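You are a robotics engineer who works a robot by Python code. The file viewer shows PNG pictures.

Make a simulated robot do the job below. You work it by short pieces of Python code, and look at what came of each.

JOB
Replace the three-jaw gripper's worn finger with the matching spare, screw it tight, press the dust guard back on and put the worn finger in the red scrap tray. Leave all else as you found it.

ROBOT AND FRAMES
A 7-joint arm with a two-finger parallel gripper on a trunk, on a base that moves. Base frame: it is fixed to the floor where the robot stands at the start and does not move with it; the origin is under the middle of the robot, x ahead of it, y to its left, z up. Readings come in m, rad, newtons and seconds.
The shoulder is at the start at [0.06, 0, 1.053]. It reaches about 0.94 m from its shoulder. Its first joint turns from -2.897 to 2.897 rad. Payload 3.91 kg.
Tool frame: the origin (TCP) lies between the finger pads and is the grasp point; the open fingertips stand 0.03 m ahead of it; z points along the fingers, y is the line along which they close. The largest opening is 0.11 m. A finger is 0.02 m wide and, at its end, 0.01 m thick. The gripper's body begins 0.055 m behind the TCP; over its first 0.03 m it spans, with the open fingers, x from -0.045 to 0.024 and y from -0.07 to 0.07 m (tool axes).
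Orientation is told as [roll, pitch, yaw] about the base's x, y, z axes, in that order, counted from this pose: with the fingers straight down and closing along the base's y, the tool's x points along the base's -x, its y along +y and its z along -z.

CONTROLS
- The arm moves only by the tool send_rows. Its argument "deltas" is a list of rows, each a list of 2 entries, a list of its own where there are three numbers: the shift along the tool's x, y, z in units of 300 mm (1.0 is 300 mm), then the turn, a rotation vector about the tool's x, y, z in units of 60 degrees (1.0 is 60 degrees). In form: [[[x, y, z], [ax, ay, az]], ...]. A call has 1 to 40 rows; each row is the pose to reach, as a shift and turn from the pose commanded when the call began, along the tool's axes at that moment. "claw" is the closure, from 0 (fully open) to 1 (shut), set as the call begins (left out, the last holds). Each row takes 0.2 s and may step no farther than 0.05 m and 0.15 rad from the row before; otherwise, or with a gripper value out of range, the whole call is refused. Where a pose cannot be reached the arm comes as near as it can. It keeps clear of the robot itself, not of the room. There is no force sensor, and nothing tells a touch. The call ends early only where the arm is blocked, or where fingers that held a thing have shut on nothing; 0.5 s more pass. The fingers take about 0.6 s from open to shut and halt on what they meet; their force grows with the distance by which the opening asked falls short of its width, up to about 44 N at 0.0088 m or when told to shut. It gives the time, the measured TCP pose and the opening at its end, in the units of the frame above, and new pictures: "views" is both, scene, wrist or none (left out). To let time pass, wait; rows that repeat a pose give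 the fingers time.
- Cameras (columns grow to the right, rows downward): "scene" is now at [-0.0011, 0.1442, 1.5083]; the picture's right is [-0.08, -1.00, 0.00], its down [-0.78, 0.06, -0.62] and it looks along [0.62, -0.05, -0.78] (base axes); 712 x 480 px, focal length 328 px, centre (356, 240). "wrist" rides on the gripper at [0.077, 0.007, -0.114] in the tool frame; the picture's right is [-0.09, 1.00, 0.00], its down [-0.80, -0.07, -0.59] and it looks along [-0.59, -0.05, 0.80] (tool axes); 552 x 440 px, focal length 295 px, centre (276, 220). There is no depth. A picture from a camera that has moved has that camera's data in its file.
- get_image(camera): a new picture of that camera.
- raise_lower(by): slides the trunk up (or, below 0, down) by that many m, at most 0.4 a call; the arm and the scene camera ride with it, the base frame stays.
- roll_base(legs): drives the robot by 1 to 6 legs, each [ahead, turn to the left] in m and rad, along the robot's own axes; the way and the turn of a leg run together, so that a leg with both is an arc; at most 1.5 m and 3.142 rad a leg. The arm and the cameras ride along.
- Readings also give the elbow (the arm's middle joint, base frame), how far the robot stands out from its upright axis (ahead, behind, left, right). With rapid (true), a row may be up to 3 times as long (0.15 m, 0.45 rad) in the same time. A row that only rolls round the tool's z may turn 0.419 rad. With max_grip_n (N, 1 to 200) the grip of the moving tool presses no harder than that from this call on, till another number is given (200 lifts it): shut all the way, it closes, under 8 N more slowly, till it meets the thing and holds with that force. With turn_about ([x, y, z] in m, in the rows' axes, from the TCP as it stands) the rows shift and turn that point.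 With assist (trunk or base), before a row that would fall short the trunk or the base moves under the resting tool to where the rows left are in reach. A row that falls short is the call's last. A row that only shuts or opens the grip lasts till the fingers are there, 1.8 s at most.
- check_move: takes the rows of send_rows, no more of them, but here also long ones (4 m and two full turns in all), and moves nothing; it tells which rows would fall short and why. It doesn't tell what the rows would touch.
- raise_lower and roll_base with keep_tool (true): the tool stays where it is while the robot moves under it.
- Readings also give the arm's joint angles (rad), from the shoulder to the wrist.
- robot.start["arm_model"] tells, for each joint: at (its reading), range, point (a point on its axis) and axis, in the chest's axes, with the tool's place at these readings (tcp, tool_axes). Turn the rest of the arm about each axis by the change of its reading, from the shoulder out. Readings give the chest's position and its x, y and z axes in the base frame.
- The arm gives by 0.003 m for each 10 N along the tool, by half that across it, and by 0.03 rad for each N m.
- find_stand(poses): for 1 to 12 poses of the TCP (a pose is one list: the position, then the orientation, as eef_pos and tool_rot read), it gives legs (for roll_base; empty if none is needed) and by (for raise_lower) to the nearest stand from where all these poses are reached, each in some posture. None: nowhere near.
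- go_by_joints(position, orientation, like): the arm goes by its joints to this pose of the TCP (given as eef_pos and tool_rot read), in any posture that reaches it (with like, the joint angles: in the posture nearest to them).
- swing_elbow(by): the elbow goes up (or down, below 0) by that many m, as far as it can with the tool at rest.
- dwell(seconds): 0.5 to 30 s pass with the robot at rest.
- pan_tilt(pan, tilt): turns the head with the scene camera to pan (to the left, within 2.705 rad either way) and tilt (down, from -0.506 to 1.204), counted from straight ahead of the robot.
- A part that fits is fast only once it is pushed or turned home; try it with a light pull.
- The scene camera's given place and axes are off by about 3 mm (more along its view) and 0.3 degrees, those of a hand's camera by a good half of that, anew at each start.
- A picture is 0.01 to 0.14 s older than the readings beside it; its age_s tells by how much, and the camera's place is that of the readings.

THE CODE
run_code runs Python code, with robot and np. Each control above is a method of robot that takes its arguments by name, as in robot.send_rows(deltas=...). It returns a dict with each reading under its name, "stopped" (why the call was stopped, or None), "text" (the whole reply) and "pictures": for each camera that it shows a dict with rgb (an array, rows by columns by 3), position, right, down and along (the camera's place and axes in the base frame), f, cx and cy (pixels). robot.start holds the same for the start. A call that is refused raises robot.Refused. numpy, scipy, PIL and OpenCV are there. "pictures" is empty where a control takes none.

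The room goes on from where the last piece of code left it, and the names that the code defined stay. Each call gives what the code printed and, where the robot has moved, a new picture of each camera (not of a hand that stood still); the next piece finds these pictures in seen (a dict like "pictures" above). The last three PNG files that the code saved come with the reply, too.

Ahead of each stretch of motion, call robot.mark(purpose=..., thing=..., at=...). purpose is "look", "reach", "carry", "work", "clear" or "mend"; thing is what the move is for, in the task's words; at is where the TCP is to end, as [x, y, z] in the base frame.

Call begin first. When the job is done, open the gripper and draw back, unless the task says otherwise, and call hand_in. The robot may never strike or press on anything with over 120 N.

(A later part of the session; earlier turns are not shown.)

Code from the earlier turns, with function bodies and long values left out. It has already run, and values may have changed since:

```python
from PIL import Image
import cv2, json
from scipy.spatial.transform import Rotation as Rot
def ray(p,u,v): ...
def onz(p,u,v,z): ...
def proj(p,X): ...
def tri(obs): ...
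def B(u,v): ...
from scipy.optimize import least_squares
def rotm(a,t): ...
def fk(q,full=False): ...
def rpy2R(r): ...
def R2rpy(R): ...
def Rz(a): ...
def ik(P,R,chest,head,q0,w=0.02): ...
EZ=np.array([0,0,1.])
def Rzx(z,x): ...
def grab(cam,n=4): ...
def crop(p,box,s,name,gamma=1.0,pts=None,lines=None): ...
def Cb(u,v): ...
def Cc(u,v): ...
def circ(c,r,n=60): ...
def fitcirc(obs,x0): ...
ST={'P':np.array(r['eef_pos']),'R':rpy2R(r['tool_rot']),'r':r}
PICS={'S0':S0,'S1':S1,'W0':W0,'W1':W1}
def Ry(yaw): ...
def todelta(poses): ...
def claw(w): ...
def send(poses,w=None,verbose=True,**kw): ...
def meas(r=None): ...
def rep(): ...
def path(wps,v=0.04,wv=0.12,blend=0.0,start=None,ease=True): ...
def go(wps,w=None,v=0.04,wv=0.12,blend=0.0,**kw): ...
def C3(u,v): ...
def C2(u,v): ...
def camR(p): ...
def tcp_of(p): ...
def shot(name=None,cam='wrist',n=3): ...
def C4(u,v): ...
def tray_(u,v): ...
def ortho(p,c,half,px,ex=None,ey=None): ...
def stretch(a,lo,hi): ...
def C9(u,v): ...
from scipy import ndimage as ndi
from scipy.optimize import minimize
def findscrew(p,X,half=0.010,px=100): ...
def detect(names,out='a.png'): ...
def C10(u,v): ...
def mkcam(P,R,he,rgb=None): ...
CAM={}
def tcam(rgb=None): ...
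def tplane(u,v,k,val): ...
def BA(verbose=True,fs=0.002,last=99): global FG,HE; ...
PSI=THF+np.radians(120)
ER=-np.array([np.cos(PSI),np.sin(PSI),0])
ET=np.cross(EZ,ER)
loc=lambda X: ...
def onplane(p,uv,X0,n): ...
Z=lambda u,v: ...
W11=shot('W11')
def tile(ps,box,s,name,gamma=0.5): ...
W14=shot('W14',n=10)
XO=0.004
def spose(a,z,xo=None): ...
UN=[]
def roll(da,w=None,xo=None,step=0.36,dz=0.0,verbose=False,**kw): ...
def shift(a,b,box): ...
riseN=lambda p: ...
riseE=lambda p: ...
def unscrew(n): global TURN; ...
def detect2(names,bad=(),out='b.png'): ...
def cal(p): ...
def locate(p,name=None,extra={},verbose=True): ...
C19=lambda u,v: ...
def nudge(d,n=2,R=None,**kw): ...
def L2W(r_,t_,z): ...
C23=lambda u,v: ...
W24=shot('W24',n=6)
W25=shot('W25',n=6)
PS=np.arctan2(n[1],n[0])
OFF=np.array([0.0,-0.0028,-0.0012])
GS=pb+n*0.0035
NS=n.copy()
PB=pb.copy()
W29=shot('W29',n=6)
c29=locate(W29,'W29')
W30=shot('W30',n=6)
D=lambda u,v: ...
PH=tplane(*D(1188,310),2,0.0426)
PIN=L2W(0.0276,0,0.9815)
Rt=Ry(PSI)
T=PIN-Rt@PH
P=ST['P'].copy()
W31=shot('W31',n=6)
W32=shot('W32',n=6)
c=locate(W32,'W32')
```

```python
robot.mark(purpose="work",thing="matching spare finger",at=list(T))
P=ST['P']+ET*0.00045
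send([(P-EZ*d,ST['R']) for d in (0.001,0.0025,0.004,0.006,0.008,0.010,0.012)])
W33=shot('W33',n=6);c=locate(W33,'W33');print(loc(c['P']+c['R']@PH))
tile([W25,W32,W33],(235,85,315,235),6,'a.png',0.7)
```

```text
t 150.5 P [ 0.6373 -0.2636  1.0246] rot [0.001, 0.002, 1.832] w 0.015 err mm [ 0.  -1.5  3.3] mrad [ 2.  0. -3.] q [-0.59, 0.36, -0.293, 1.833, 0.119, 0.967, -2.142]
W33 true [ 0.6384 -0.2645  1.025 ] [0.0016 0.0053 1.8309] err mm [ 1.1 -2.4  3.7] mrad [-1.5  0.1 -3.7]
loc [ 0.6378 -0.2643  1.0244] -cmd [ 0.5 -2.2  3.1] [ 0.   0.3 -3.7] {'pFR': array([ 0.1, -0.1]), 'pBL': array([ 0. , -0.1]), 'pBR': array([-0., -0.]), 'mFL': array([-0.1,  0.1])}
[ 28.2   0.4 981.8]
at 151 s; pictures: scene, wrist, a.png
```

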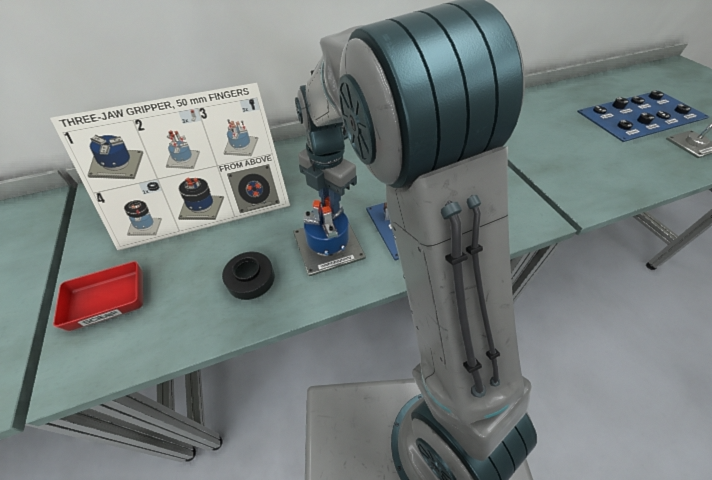

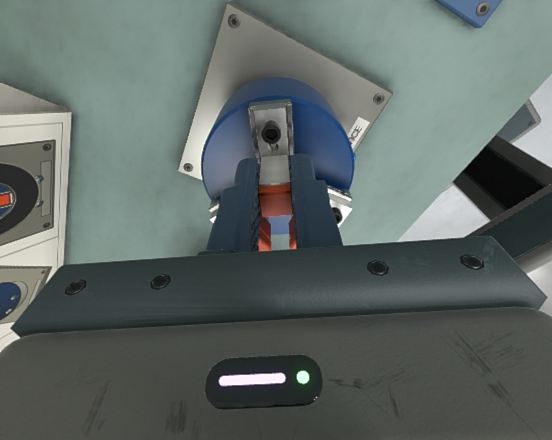

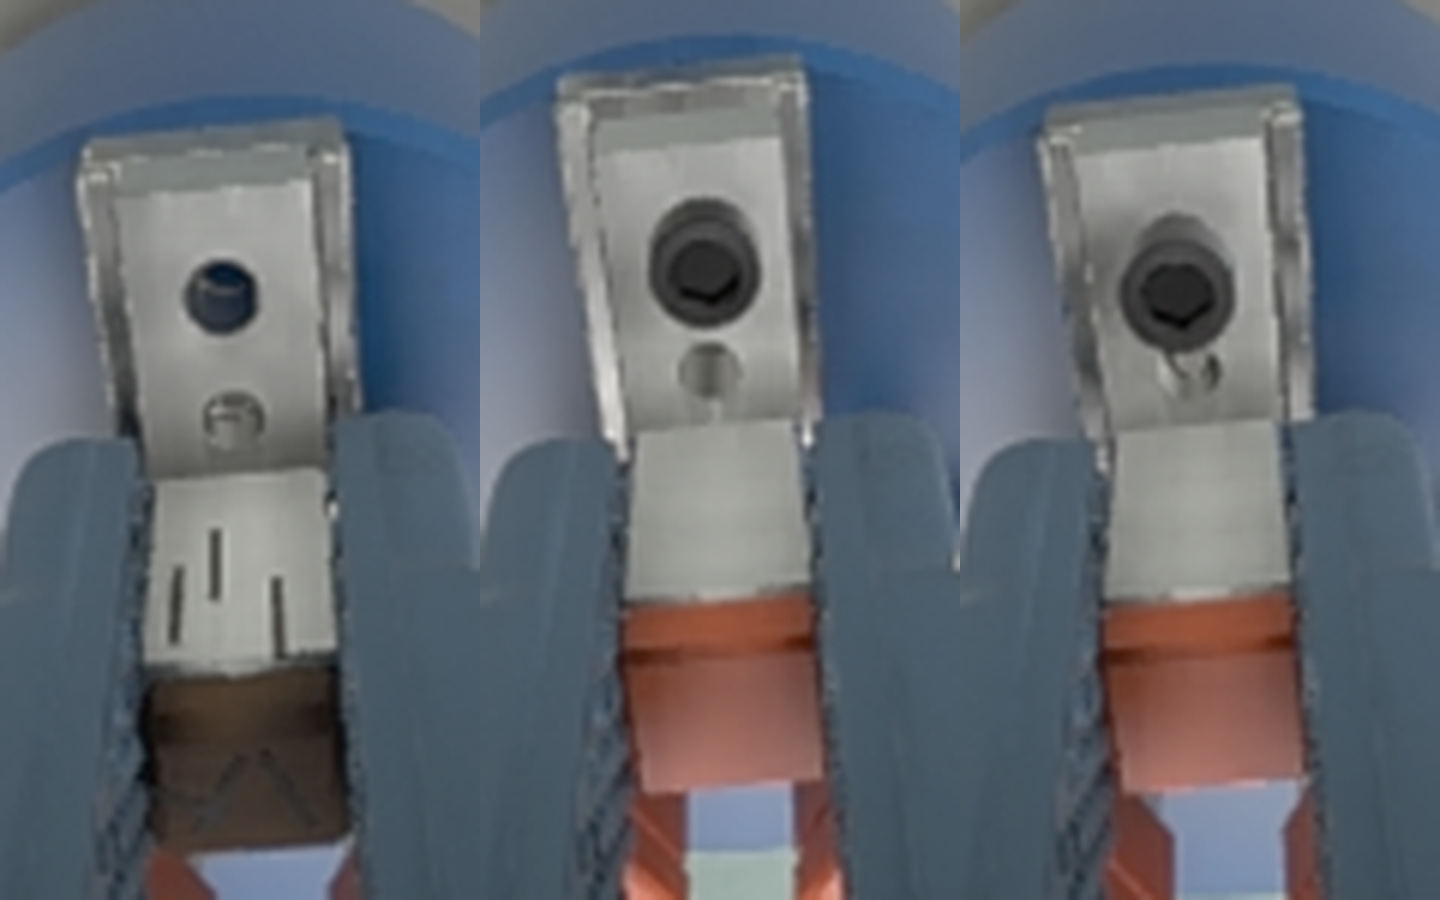

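```python
robot.mark(purpose="reach",thing="screw",at=list(spose(0.64,1.0186)[0]))
P=ST['P'].copy()
send([(P+EZ*0.004,ST['R'])],verbose=False)
send([(ST['P'],ST['R'])]+path([spose(0,1.0215),spose(0.62,1.0186)],v=0.015,wv=0.145),w=0.024)
W34=shot('W34',n=6);c=locate(W34,'W34');print(loc(c['P']))
def model(c):
    L=[[L2W(.0477,.008,.9815),L2W(.0477,-.008,.9815),L2W(.0217,-.008,.9815),L2W(.0217,.008,.9815),L2W(.0477,.008,.9815)]]
    return [proj(c,np.array(l)) for l in L]
crop(W34,(230,125,320,235),9,'a.png',0.6,pts=[proj(tcam(),[-XO,0,0.0257])],lines=model(c)+[proj(c,circ(L2W(.0388,0,.9921),0.005))])
```

```text
t 153.4 P [ 0.6466 -0.2872  1.0177] rot [0.002, -0.003, 2.449] w 0.0244 err mm [ 1.2 -2.7 -0.9] mrad [ 0.  4. -4.] q [-0.454, 0.389, -0.182, 1.789, 0.08, 0.972, -2.766]
W34 true [ 0.6485 -0.2872  1.0183] [ 0.002  -0.0016  2.4469] err mm [ 3.1 -2.7 -0.3] mrad [-0.5  2.5 -5.7]
loc [ 0.647  -0.2868  1.018 ] -cmd [ 1.7 -2.3 -0.6] [ 0.2  3.1 -3.6] {'pFR': array([ 0. , -0.2]), 'pBL': array([0.1, 0.2]), 'pBR': array([-0.1,  0. ]), 'mFL': array([ 0.1, -0. ])}
[  42.5    3.1 1018. ]
at 153 s; pictures: scene, wrist, a.png
```

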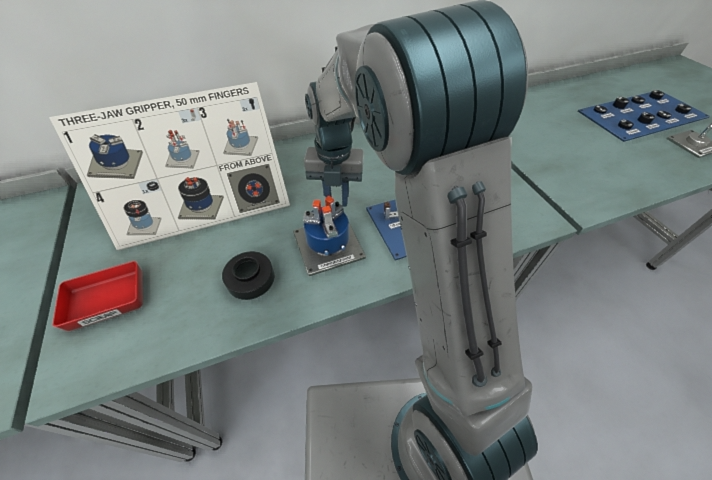

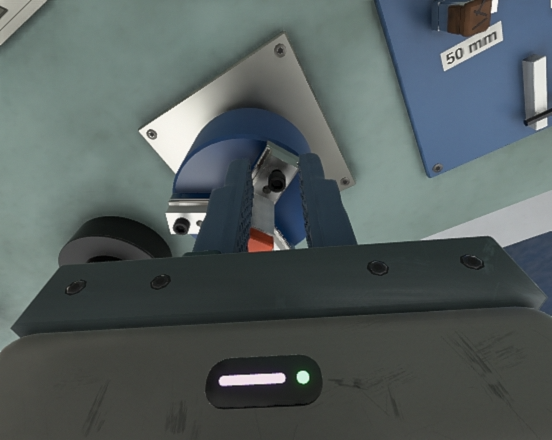

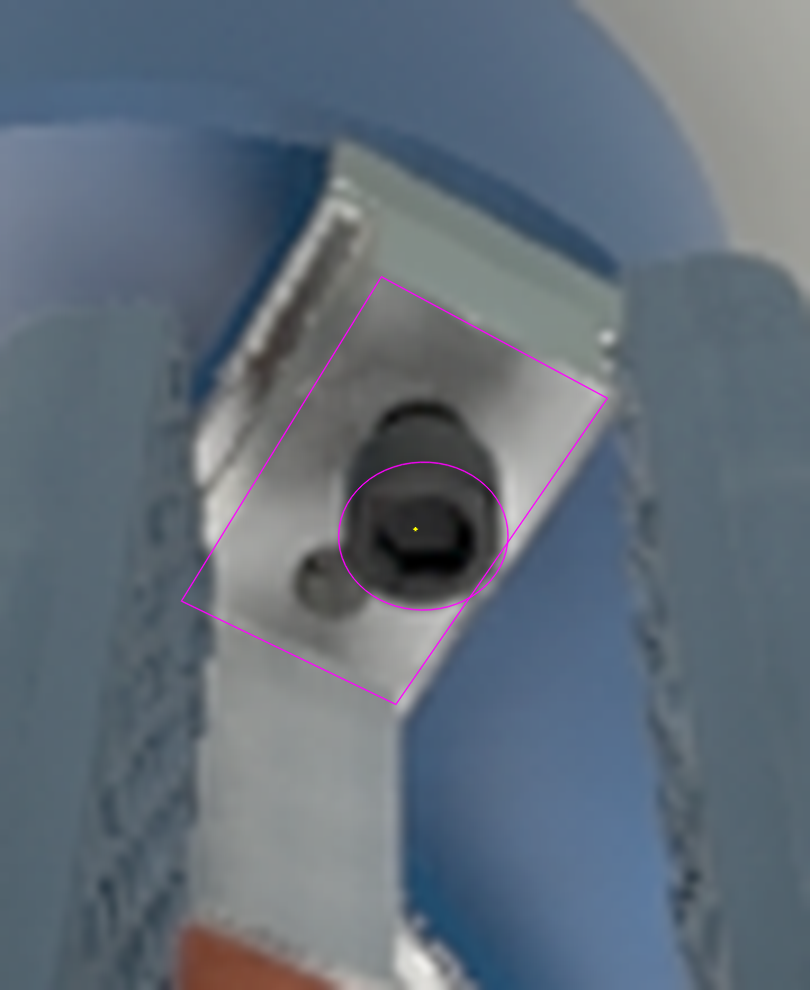

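```python
robot.mark(purpose="work",thing="screw",at=list(spose(-0.68,1.0142)[0]))
TN=[];TE=[];TIN=0
def yawerr():
    p=TE[-1];return [round(Rot.from_matrix(R@p['cR'].T).as_rotvec()[2]*1e3,1) for R in (p['R'],p['mR'])]
for i in range(3):
    roll(-1.30,w=0,dz=-0.0018);TIN+=1.30
    TE.append(shot())
    if i==2:break
    roll(1.30,w=0.018,dz=0.0016)
    TN.append(shot())
P=ST['P'].copy()
send([(P+EZ*0.0025,ST['R']),(P+EZ*0.005,ST['R'])])
p=shot()
tile([W34]+TN+[TE[-1],p],(255,145,295,220),7,'a.png',0.5)
```

```text
None true [ 0.6431 -0.2885  1.0181] [-0.0006  0.0005  1.1436] err mm [ 2.4 -2.9  1.3] mrad [-0.6 -0.3 -8.9]
None true [ 0.647  -0.2861  1.0177] [-0.0005  0.0003  2.4563] err mm [ 1.6 -1.6 -0.7] mrad [ 0.2 -0.5  3.7]
None true [ 0.6424 -0.288   1.0175] [-0.002  -0.0004  1.1449] err mm [ 1.8 -2.4  0.9] mrad [-0.4 -2.  -7.7]
None true [ 0.6469 -0.2869  1.0178] [0.0034 0.0006 2.4554] err mm [ 1.5 -2.4 -0.4] mrad [-2.9  1.7  2.8]
None true [ 0.6424 -0.2875  1.0183] [-0.0015 -0.0035  1.1471] err mm [ 1.8 -1.9  1.9] mrad [ 2.6 -2.8 -5.5]
t 163.2 P [ 0.6415 -0.2872  1.0181] rot [-0.002, -0.003, 1.15] w 0.0083 err mm [ 0.9 -1.6 -3.3] mrad [ 2. -3. -3.] q [-0.667, 0.401, -0.457, 1.815, 0.215, 0.969, -1.588]
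None true [ 0.6436 -0.2882  1.0169] [-0.0014 -0.0039  1.1489] err mm [ 3.  -2.6 -4.5] mrad [ 3.  -2.9 -3.7]
at 163 s; pictures: scene, wrist, a.png
```

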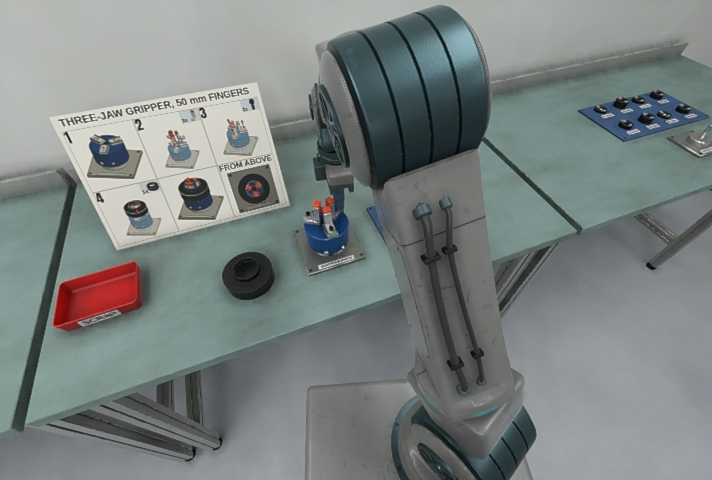

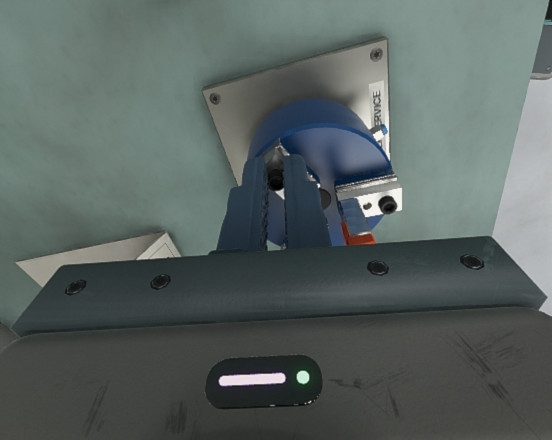

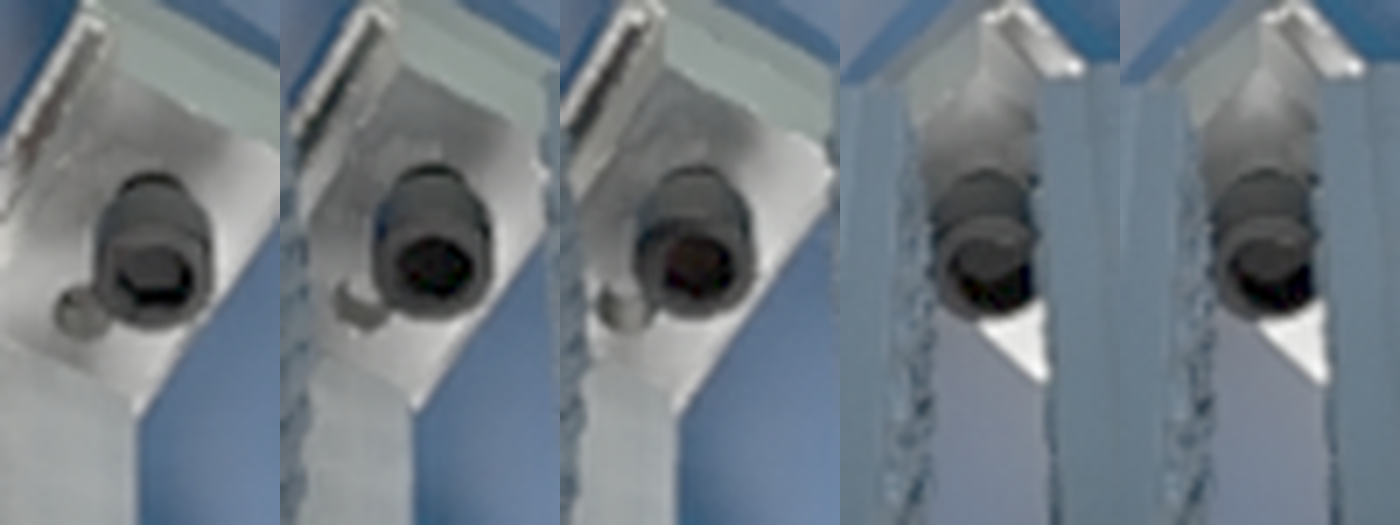

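```python
send([(P+EZ*0.0016,ST['R'])],verbose=False)
import io,contextlib
def qshot(*a,**k):
    with contextlib.redirect_stdout(io.StringIO()):return shot(*a,**k)
def screwin(n,dz=-0.00019):
    global TIN
    for i in range(n):
        roll(1.30,w=0.018)
        TN.append(qshot(n=2))
        roll(-1.30,w=0,dz=dz);TIN+=1.30
        TE.append(qshot(n=2));y=yawerr()
        print(round(TIN/2/np.pi,2),y,ST['r']['gripper_width'],round(ST['P'][2],4),round(TE[-1]['P'][2],4))
        if np.mean(y)>5:break
screwin(19)
tile([TN[i] for i in (2,7,12,17,-1)],(255,145,295,220),7,'a.png',0.5)
```

```text
0.83 [np.float64(-7.4), np.float64(-11.6)] 0.0084 1.0178 1.0168
1.03 [np.float64(-7.9), np.float64(-7.6)] 0.0083 1.0176 1.0175
1.24 [np.float64(-6.3), np.float64(-5.6)] 0.0083 1.0174 1.0168
1.45 [np.float64(-5.0), np.float64(-6.6)] 0.008 1.0172 1.0167
1.66 [np.float64(-6.7), np.float64(-8.6)] 0.0085 1.0171 1.0163
1.86 [np.float64(-6.9), np.float64(-6.6)] 0.0088 1.0169 1.0161
2.07 [np.float64(-7.0), np.float64(-6.6)] 0.0087 1.0167 1.016
2.28 [np.float64(-8.5), np.float64(-8.6)] 0.0085 1.0165 1.0151
2.48 [np.float64(-3.8), np.float64(-3.6)] 0.0086 1.0163 1.0151
2.69 [np.float64(-5.4), np.float64(-6.6)] 0.0088 1.0161 1.0158
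2.9 [np.float64(-6.2), np.float64(-5.6)] 0.0086 1.0159 1.015
3.1 [np.float64(-8.1), np.float64(-7.6)] 0.0083 1.0157 1.0157
3.31 [np.float64(-5.3), np.float64(-4.6)] 0.0083 1.0155 1.0143
3.52 [np.float64(-10.0), np.float64(-9.6)] 0.0086 1.0153 1.0156
3.72 [np.float64(-6.4), np.float64(-5.6)] 0.0086 1.0152 1.0141
3.93 [np.float64(-7.4), np.float64(-8.6)] 0.0083 1.015 1.0148
4.14 [np.float64(-7.6), np.float64(-7.6)] 0.0081 1.0148 1.0142
4.34 [np.float64(-8.6), np.float64(-7.6)] 0.0082 1.0146 1.0144
4.55 [np.float64(-4.6), np.float64(-8.6)] 0.0084 1.0144 1.014
at 234 s; pictures: scene, wrist, a.png
```

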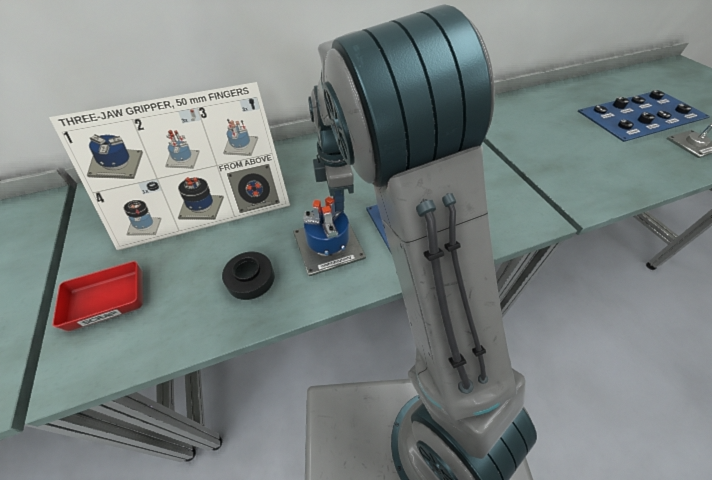

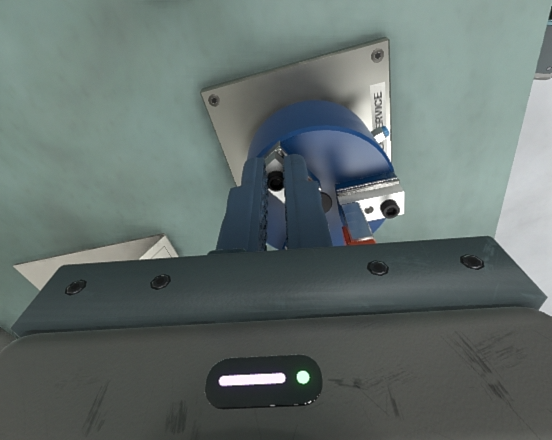

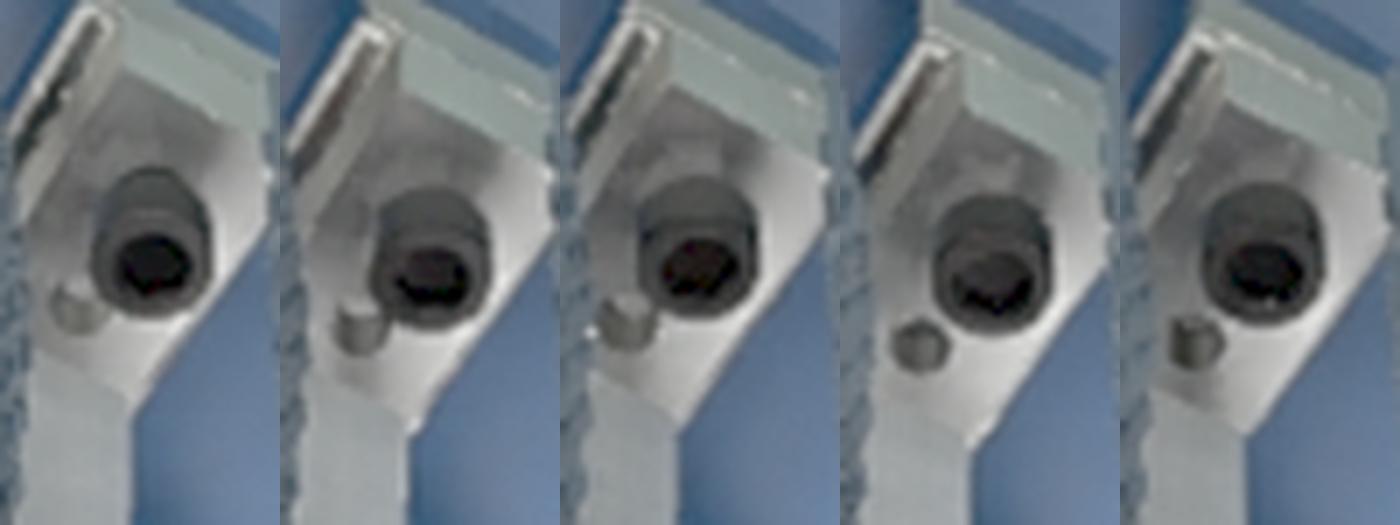

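```python
screwin(3,dz=-0.0001)
tile(TN[-4:]+[TE[-1]],(255,145,295,220),7,'a.png',0.5)
tile(TE[-5:],(255,145,295,220),7,'b.png',0.5)
rep()
```

```text
4.76 [np.float64(-5.2), np.float64(-5.5)] 0.0083 1.0143 1.0129
4.97 [np.float64(-4.3), np.float64(-4.6)] 0.0084 1.0142 1.0145
5.17 [np.float64(-0.6), np.float64(-0.6)] 0.0085 1.0141 1.0136
t 245.6 P [ 0.6406 -0.2876  1.0132] rot [-0.002, -0.001, 1.152] w 0.0085 err mm [-0.  -2.  -0.9] mrad [ 0. -2. -1.] q [-0.635, 0.405, -0.417, 1.817, 0.199, 0.96, -1.578]
at 246 s; pictures: scene, wrist, a.png, b.png
```

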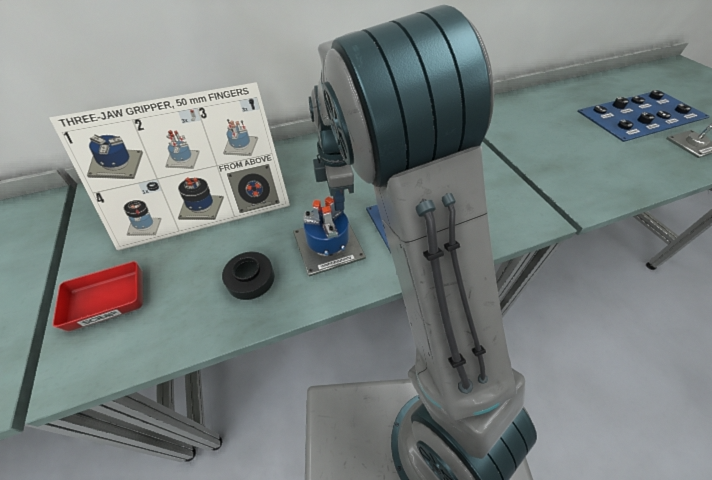

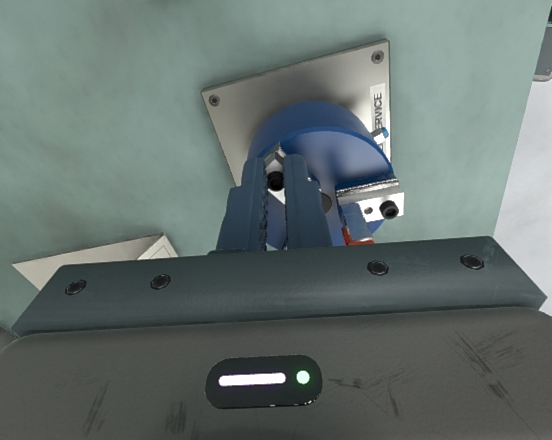

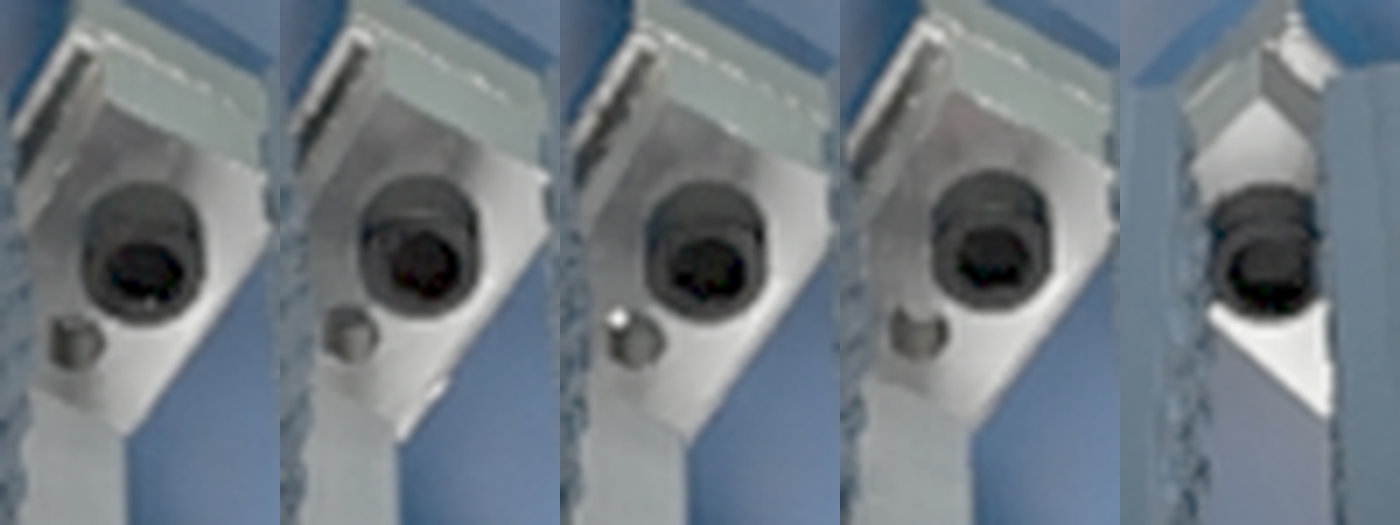

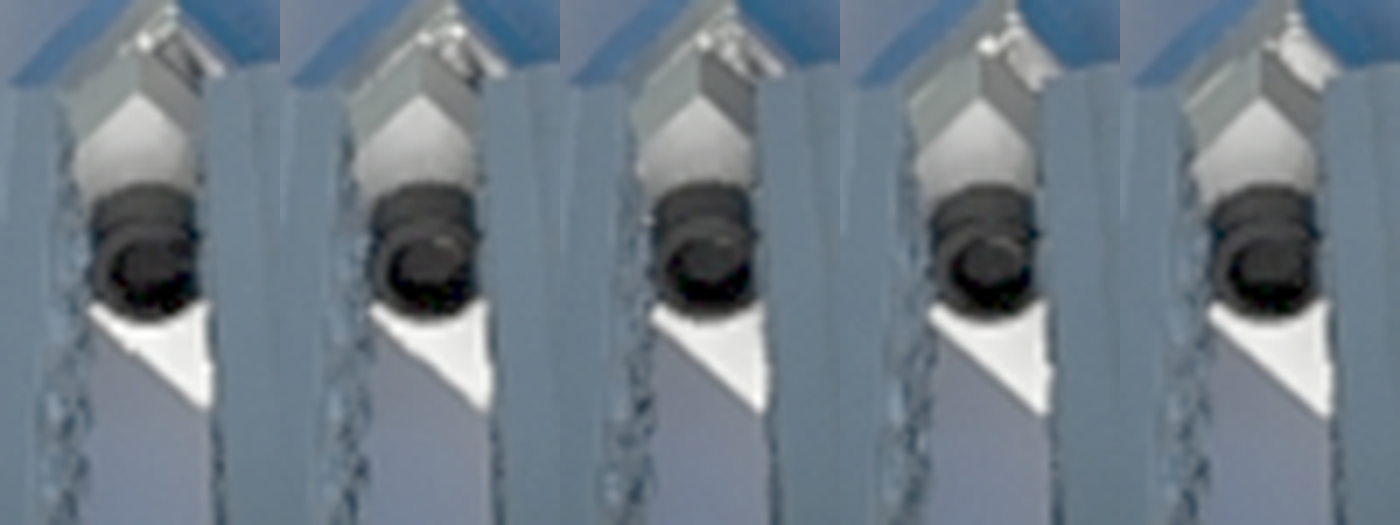

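```python
roll(0.77,w=0.028)
W35=shot('W35',n=12);c35=locate(W35,'W35')
roll(-0.5,w=0,step=0.15);TE.append(qshot());print(yawerr())
send([(ST['P'],ST['R'])],w=0.028)
W36=shot('W36',n=12);c36=locate(W36,'W36')
X=L2W(.0388,0,.9871)
Image.fromarray(np.hstack([stretch(ortho(c,X,0.008,300,ET,-ER),0,60) for c in (CAM['W10'],CAM['W11'],CAM['W14'],c35,c36)])).save('a.png')
tile([W14,W35,W36],(255,145,295,205),12,'b.png',0.4)
```

```text
W35 true [ 0.6456 -0.2885  1.0136] [ 0.0028 -0.0003  1.9273] err mm [ 2.  -2.8 -0.5] mrad [-0.8  2.8  4.8]
loc [ 0.6446 -0.287   1.013 ] -cmd [ 1.  -1.3 -1.1] [-0.6  2.9  3.6] {'pFR': array([0.2, 0. ]), 'pBL': array([-0.1, -0.1]), 'pBR': array([0., 0.]), 'mFL': array([-0.1,  0.1])}
[np.float64(1.2), np.float64(2.4)]
t 249.6 P [ 0.6408 -0.2889  1.0131] rot [0.0, 0.0, 1.423] w 0.0281 err mm [-0.9 -3.  -1. ] mrad [0. 0. 0.] q [-0.585, 0.401, -0.354, 1.813, 0.168, 0.956, -1.822]
W36 true [ 0.6434 -0.289   1.0128] [ 0.0008 -0.0002  1.4235] err mm [ 1.7 -3.2 -1.3] mrad [0.3 0.8 0.9]
loc [ 0.6423 -0.2881  1.013 ] -cmd [ 0.6 -2.2 -1.1] [0.5 0.3 0.7] {'pFR': array([-0.,  0.]), 'pBR': array([0. , 0.1])}
at 250 s; pictures: scene, wrist, a.png, b.png
```

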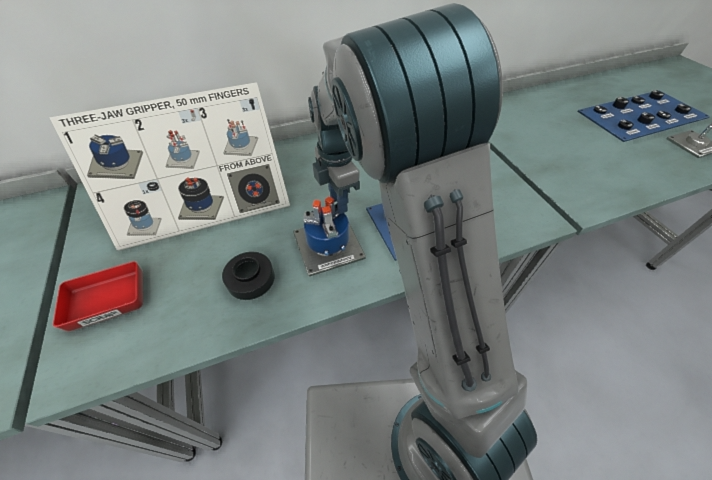

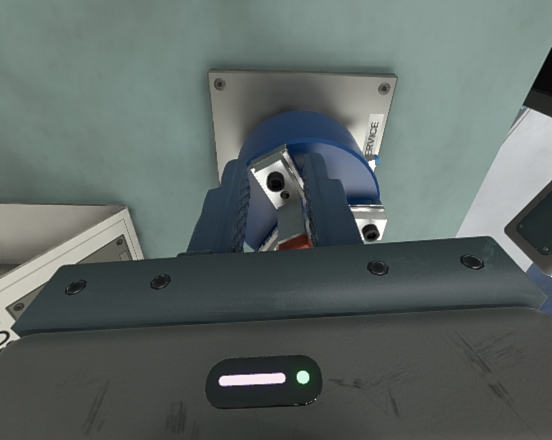

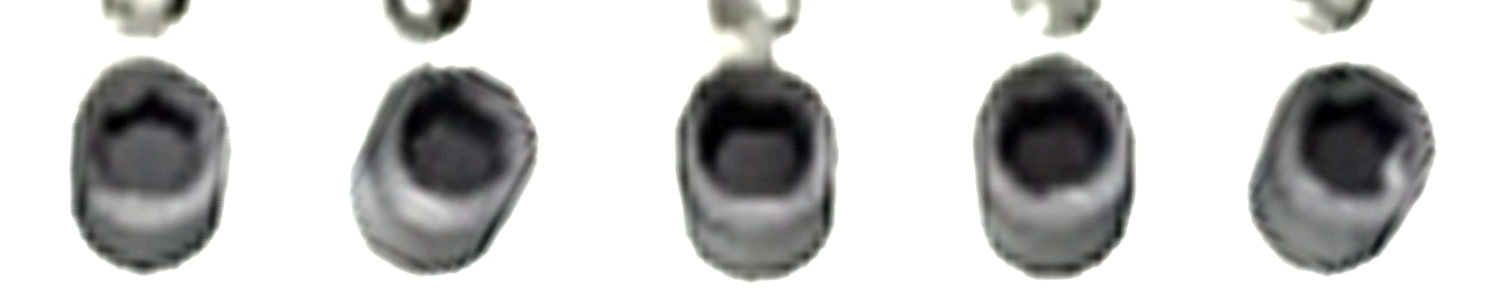

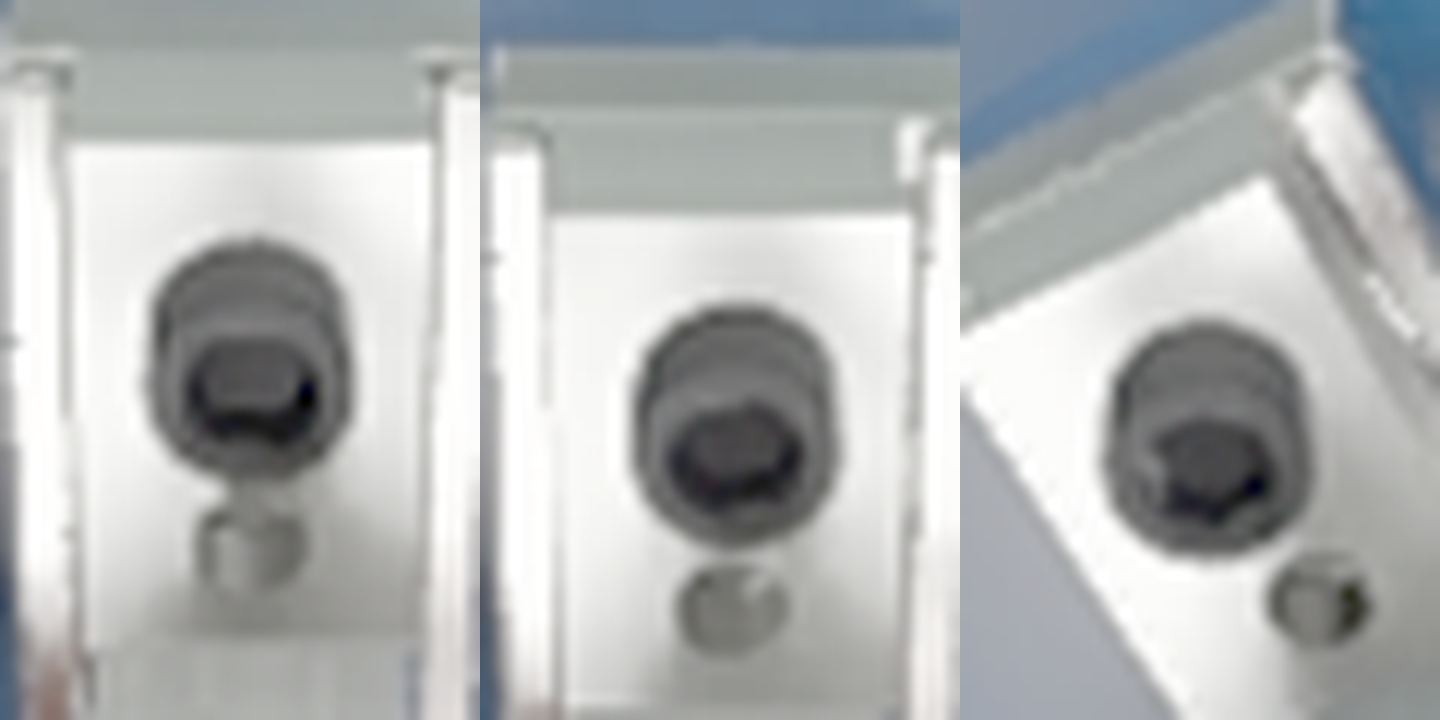

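```python
roll(0.55)
roll(-0.55,w=0,step=0.15);TE.append(qshot());print(yawerr())
send([(ST['P'],ST['R'])],w=0.028)
W37=shot('W37',n=12);c37=locate(W37,'W37')
Image.fromarray(np.hstack([stretch(ortho(c,X,0.007,360,ET,-ER),0,50) for c in (CAM['W11'],c35,c36,c37)])).save('a.png')
tile([W11,W36,W37],(255,145,295,205),12,'b.png',0.4)
```

```text
[np.float64(-1.8), np.float64(-2.6)]
t 253.1 P [ 0.6403 -0.2888  1.0135] rot [0.0, -0.003, 1.416] w 0.0285 err mm [-1.4 -2.9 -0.6] mrad [ 3. -0. -7.] q [-0.579, 0.396, -0.347, 1.817, 0.164, 0.956, -1.813]
W37 true [ 0.6416 -0.2888  1.0131] [-0.0018 -0.0022  1.4181] err mm [-0.1 -2.9 -1. ] mrad [ 1.9 -2.1 -4.4]
loc [ 0.641  -0.2888  1.0133] -cmd [-0.6 -2.9 -0.8] [ 2.4 -1.3 -5.5] {'pFR': array([-0., -0.]), 'pBR': array([-0.,  0.])}
at 253 s; pictures: scene, wrist, a.png, b.png
```

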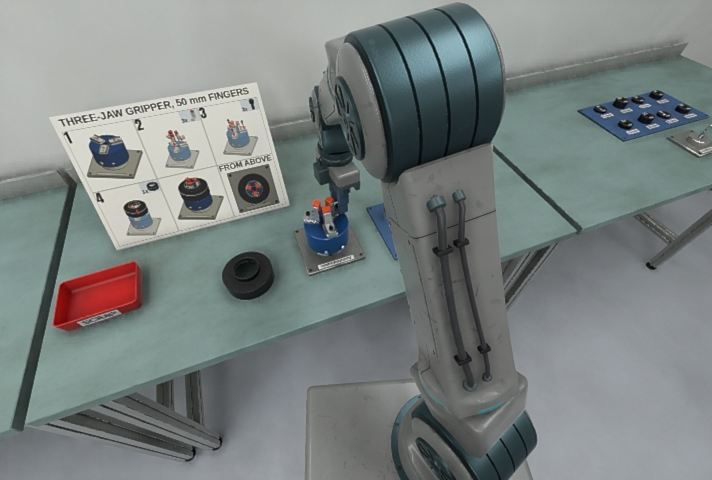

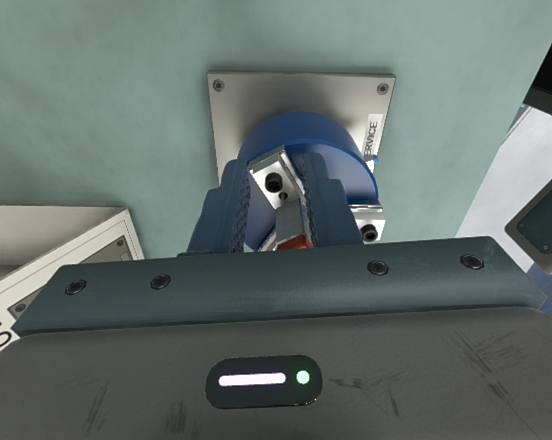

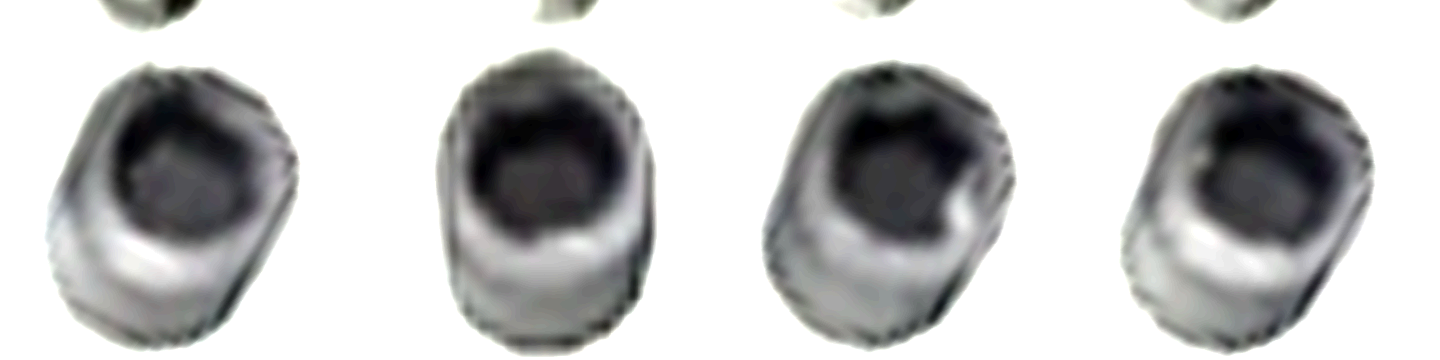

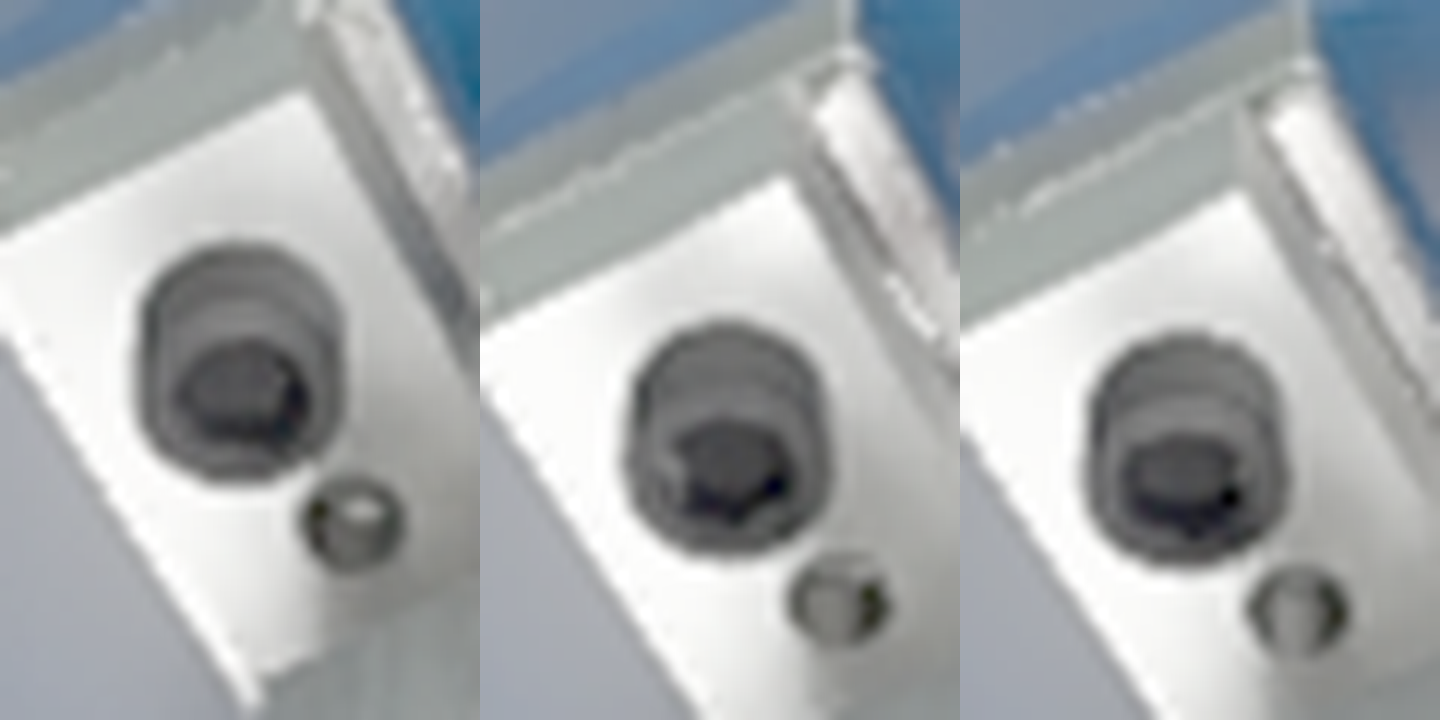

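```python
def headpos(c,z=0.9871):
    X=L2W(.0388,0,z);v=X-c['position'];v[2]=0;v/=np.linalg.norm(v);w=np.cross(EZ,v)
    g=c['rgb'].astype(float).mean(2);out=[]
    for sgn,zz in ((1,z),(-1,z-0.0056)):
        pts=[];X=L2W(.0388,0,zz)
        for a in np.radians(np.linspace(-50,50,21)):
            d=sgn*v*np.cos(a)+w*np.sin(a);rs=np.linspace(0.0038,0.0065,55)
            uv=proj(c,X+rs[:,None]*d)-0.5;I=ndi.map_coordinates(g,[uv[:,1],uv[:,0]],order=1)
            th=(I[:15].min()+I[25:].max())/2;k=np.argmax(I>th)
            if k>0:pts.append(d*np.interp(th,I[k-1:k+1],rs[k-1:k+1]))
        pts=np.array(pts);s=least_squares(lambda x:np.linalg.norm(pts-v*x[0]-w*x[1],axis=1)-0.005,[0,0],x_scale=1e-3,loss='soft_l1',f_scale=1e-4,gtol=1e-15)
        out.append(np.round(s.x*1e3,2))
    return out
for n in ('W10','W11','W14','W15','W35','W36','W37'):print(n,headpos(locate(PICS[n],verbose=False)))
print('unscrew');
for i,p in enumerate(UN):print(i,headpos(locate(p,verbose=False),0.9871+0.0003+0.00021*i))
print('screw')
for i,p in enumerate(TN):print(i,headpos(locate(p,verbose=False),0.9921-0.000208*(i+1)))
```

```text
W10 [array([-0.08,  0.19]), array([0.52, 0.09])]
W11 [array([ 0.02, -0.42]), array([ 0.62, -0.28])]
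W14 [array([-0.18, -0.3 ]), array([ 0.4, -0.3])]
W15 [array([ 0.09, -0.09]), array([ 0.68, -0.17])]
W35 [array([ 0.07, -0.2 ]), array([ 0.62, -0.08])]
W36 [array([-0.04, -0.14]), array([ 0.65, -0.14])]
W37 [array([-0.19, -0.22]), array([ 0.51, -0.13])]
unscrew
0 [array([-0.11, -0.2 ]), array([ 0.5 , -0.31])]
1 [array([ 0.04, -0.34]), array([ 0.59, -0.38])]
2 [array([-0.04, -0.17]), array([ 0.53, -0.3 ])]
3 [array([-0.16, -0.27]), array([ 0.41, -0.38])]
4 [array([-0.18,  0.07]), array([ 0.4 , -0.09])]
5 [array([ 0. , -0.4]), array([ 0.57, -0.41])]
6 [array([ 0.01, -0.1 ]), array([ 0.48, -0.17])]
7 [array([ 0.06, -0.22]), array([ 0.47, -0.27])]
8 [array([-0.07, -0.33]), array([ 0.42, -0.34])]
9 [array([-0.14, -0.21]), array([ 0.26, -0.16])]
10 [array([-0.01, -0.36]), array([ 0.33, -0.21])]
11 [array([ 0.03, -0.32]), array([ 0.35, -0.17])]
12 [array([-0.09, -0.3 ]), array([ 0.21, -0.14])]
13 [array([ 0.04, -0.42]), array([ 0.43, -0.25])]
14 [array([ 0.07, -0.34]), array([ 0.35, -0.12])]
15 [array([-0.06, -0.21]), array([ 0.31, -0.19])]
16 [array([ 0.03, -0.26]), array([ 0.38, -0.16])]
17 [array([-0.32, -0.21]), array([ 0.05, -0.18])]
18 [array([-0.1, -0.3]), array([ 0.12, -0.12])]
19 [array([-0.32, -0.29]), array([-0.16,  0.03])]
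20 [array([-0.04, -0.3 ]), array([0.  , 0.11])]
21 [array([-0.37, -0.31]), array([-0.37,  0.04])]
22 [array([-0.15, -0.3 ]), array([-0.21,  0.01])]
screw
0 [array([-0.12, -0.23]), array([-0.6 , -0.51])]
1 [array([ 0.07, -0.19]), array([-0.26, -0.01])]
2 [array([-0.03, -0.12]), array([-0.08, -0.12])]
3 [array([ 0.13, -0.34]), array([ 0.13, -0.4 ])]
4 [array([-0.01, -0.4 ]), array([ 0.04, -0.35])]
5 [array([-0.04, -0.28]), array([ 0.21, -0.22])]
6 [array([-0.09, -0.14]), array([0.29, 0.14])]
7 [array([-0.1 , -0.31]), array([ 0.29, -0.18])]
8 [array([-0.07, -0.2 ]), array([ 0.35, -0.04])]
9 [array([-0.13, -0.29]), array([0.25, 0.03])]
10 [array([-0.04,  0.08]), array([0.4 , 0.06])]
11 [array([-0.21, -0.04]), array([0.23, 0.02])]
12 [array([-0.07, -0.11]), array([ 0.4 , -0.01])]
13 [array([-0.12, -0.09]), array([ 0.32, -0.1 ])]
14 [array([-0.2 , -0.33]), array([ 0.27, -0.21])]
15 [array([-0.16,  0.01]), array([ 0.32, -0.02])]
16 [array([-0.21,  0.02]), array([0.28, 0.01])]
17 [array([-0.08,  0.26]), array([0.43, 0.19])]
18 [array([-0.18, -0.03]), array([ 0.26, -0.06])]
19 [array([-0.11,  0.06]), array([0.36, 0.01])]
20 [array([-0.07, -0.06]), array([ 0.39, -0.02])]
21 [array([-0.1 ,  0.03]), array([0.34, 0.13])]
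22 [array([-0.17, -0.13]), array([ 0.34, -0.03])]
23 [array([-0.01, -0.08]), array([0.52, 0.07])]
at 253 s; pictures: none, as the robot has not moved
```

```python
def hexprep(c,z):
    X=L2W(.0388,0,z);v=X-c['position'];v[2]=0;v/=np.linalg.norm(v);w=np.cross(EZ,v)
    h=headpos(c,z);X=X+v*(h[0][0]+0.2)*1e-3+w*h[0][1]*1e-3
    u0,v0=np.floor(proj(c,X)).astype(int)-11;S=5;N=23
    g=(np.arange(N*S)+0.5)/S;U,V=np.meshgrid(u0+g,v0+g)
    d=c['along']+c['right']*((U-276)/c['f'])[...,None]+c['down']*((V-220)/c['f'])[...,None]
    d=d/-d[...,2:];P0=c['position']+d*(c['position'][2]-z)-X
    M=np.stack([ER,ET],1);return (P0@M)*1e3,d@M,c['rgb'][v0:v0+N,u0:u0+N].astype(float).mean(2),S,N
def hexcost(pr,ang,af=2.7,dep=3.0,rc=0.0,sh=(0,0),ret=False):
    P0,d,I,S,N=pr;P0=P0-np.array(sh)
    a=np.radians(ang+30+60*np.arange(6));n=np.stack([np.cos(a),np.sin(a)],1)
    s0=P0@n.T;dn=d@n.T;inside=(s0<af).all(-1);r_=np.linalg.norm(P0,axis=-1)
    t=np.where(dn>1e-6,(af-s0)/np.maximum(dn,1e-6),99);k=t.argmin(-1);tm=t.min(-1)
    top=~inside;wall=inside&(tm<dep)
    ms=[top,top*P0[...,0],top*P0[...,1],inside&(tm>=dep),wall,wall*n[k,0],wall*n[k,1]]
    A_=np.stack([cv2.GaussianBlur(m.astype(np.float32),(0,0),S*0.4).reshape(N,S,N,S).mean((1,3)) for m in ms],-1)
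    use=np.linalg.norm(pr[0],axis=-1).reshape(N,S,N,S).mean((1,3))<3.9
    co=np.linalg.lstsq(A_[use],I[use],rcond=1e-4)[0];e=A_[use]@co-I[use]
    return (A_@co*use,I*use) if ret else np.sqrt((e**2).mean())
def hexfit(c,z=0.9871,af=2.7,dep=3.0):
    pr=hexprep(c,z);an=np.arange(-30,30,3.);cs=[hexcost(pr,a,af,dep) for a in an];a0=an[np.argmin(cs)]
    s=minimize(lambda x:hexcost(pr,x[0],af,dep,sh=x[1:]),[a0,0,0],method='Nelder-Mead',options=dict(initial_simplex=[[a0,0,0],[a0+4,0,0],[a0,.15,0],[a0,0,.15]],maxfev=70))
    return round((s.x[0]+30)%60-30,1),round(s.fun,2),round(max(cs),2)
LC={n:locate(PICS[n],verbose=False) for n in ('W10','W11','W14','W35','W36','W37')}
best=[]
for af in (2.6,2.8,3.0):
    for dep in (2.2,3.0,3.6):
        o=[hexfit(c,af=af,dep=dep) for c in LC.values()];print(af,dep,[float(x[0]) for x in o],round(np.mean([x[1] for x in o]),2));best.append((np.mean([x[1] for x in o]),af,dep))
_,AF,DEP=min(best)
print('UN',[float(hexfit(locate(p,verbose=False),0.9874+0.00021*i,AF,DEP)[0]) for i,p in enumerate(UN)])
print('W34',hexfit(CAM['W34'],0.9921,AF,DEP))
print('TN',[float(hexfit(locate(p,verbose=False),0.9921-0.000208*(i+1),AF,DEP)[0]) for i,p in enumerate(TN)])
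```

```text
2.6 2.2 [-4.1, 1.6, 30.0, -19.2, -18.3, -23.1] 4.16
2.6 3.0 [-4.8, 1.8, 28.9, -17.1, -14.3, -22.1] 4.1
2.6 3.6 [1.0, 3.1, -24.3, -15.9, -13.4, -23.2] 4.29
2.8 2.2 [-5.6, 12.2, 29.7, -16.8, -19.2, -20.2] 4.36
2.8 3.0 [-5.9, 1.4, -28.4, -17.3, -16.3, -23.9] 4.02
2.8 3.6 [-5.8, 4.6, -29.5, -16.5, -14.5, -22.2] 3.91
3.0 2.2 [-5.1, 1.1, -15.2, -17.6, -19.8, -21.3] 4.79
3.0 3.0 [2.8, 0.7, -22.1, -16.0, -19.9, -24.3] 4.68
3.0 3.6 [5.9, 2.7, -22.5, -16.9, -15.6, -23.8] 4.52
UN [-20.8, -10.4, 20.8, -22.3, -12.9, -0.6, 27.5, 26.1, -3.7, -2.5, 10.5, -24.2, -13.4, 16.0, 13.1, -19.8, -8.4, -3.2, -14.9, -14.3, -8.5, 16.6, -14.7]
W34 (np.float64(4.5), np.float64(2.9), np.float64(4.47))
TN [-10.0, -26.2, 13.7, 6.4, 16.1, -29.8, 29.5, 0.1, 0.5, -27.9, 17.6, 5.9, -5.5, -27.9, -29.8, 12.6, 2.9, -4.7, -26.4, 1.3, 0.7, -9.2, 18.7, 11.2]
at 253 s; pictures: none, as the robot has not moved
```

```python
GP=L2W(0.018,0,1.02)
robot.mark(purpose="reach",thing="matching spare finger",at=list(GP))
go([spose(0,1.02),(GP-np.array([0.0005,-0.0022,-0.001]),Ry(PSI))],v=0.015,wv=0.145)
W38=shot('W38',n=12);c38=locate(W38,'W38');print(hexfit(c38,af=AF,dep=DEP))
Image.fromarray(np.hstack([stretch(ortho(c,L2W(.0388,0,z),0.007,360,ET,-ER),0,60) for c,z in ((CAM['W10'],.9871),(CAM['W33'],.9921),(c37,.9871),(c38,.9871))])).save('a.png')
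tile([W24,W38],(235,95,315,245),6,'b.png',0.6)
```

```text
t 254.8 P [ 0.6374 -0.2621  1.0207] rot [0.001, -0.001, 1.828] w 0.0285 err mm [ 0.3 -0.3 -0.3] mrad [ 1.  1. -5.] q [-0.576, 0.361, -0.276, 1.84, 0.117, 0.956, -2.135]
W38 true [ 0.6395 -0.2637  1.0197] [0.0008 0.0004 1.8268] err mm [ 2.4 -2.  -1.3] mrad [-0.6  0.7 -5.7]
loc [ 0.6379 -0.263   1.0194] -cmd [ 0.8 -1.2 -1.6] [ 0.1  1.1 -5. ] {'pFR': array([-0.1, -0.1]), 'pBL': array([ 0.1, -0. ]), 'pBR': array([0.1, 0.1])}
(np.float64(-7.0), np.float64(3.36), np.float64(4.07))
at 255 s; pictures: scene, wrist, a.png, b.png
```

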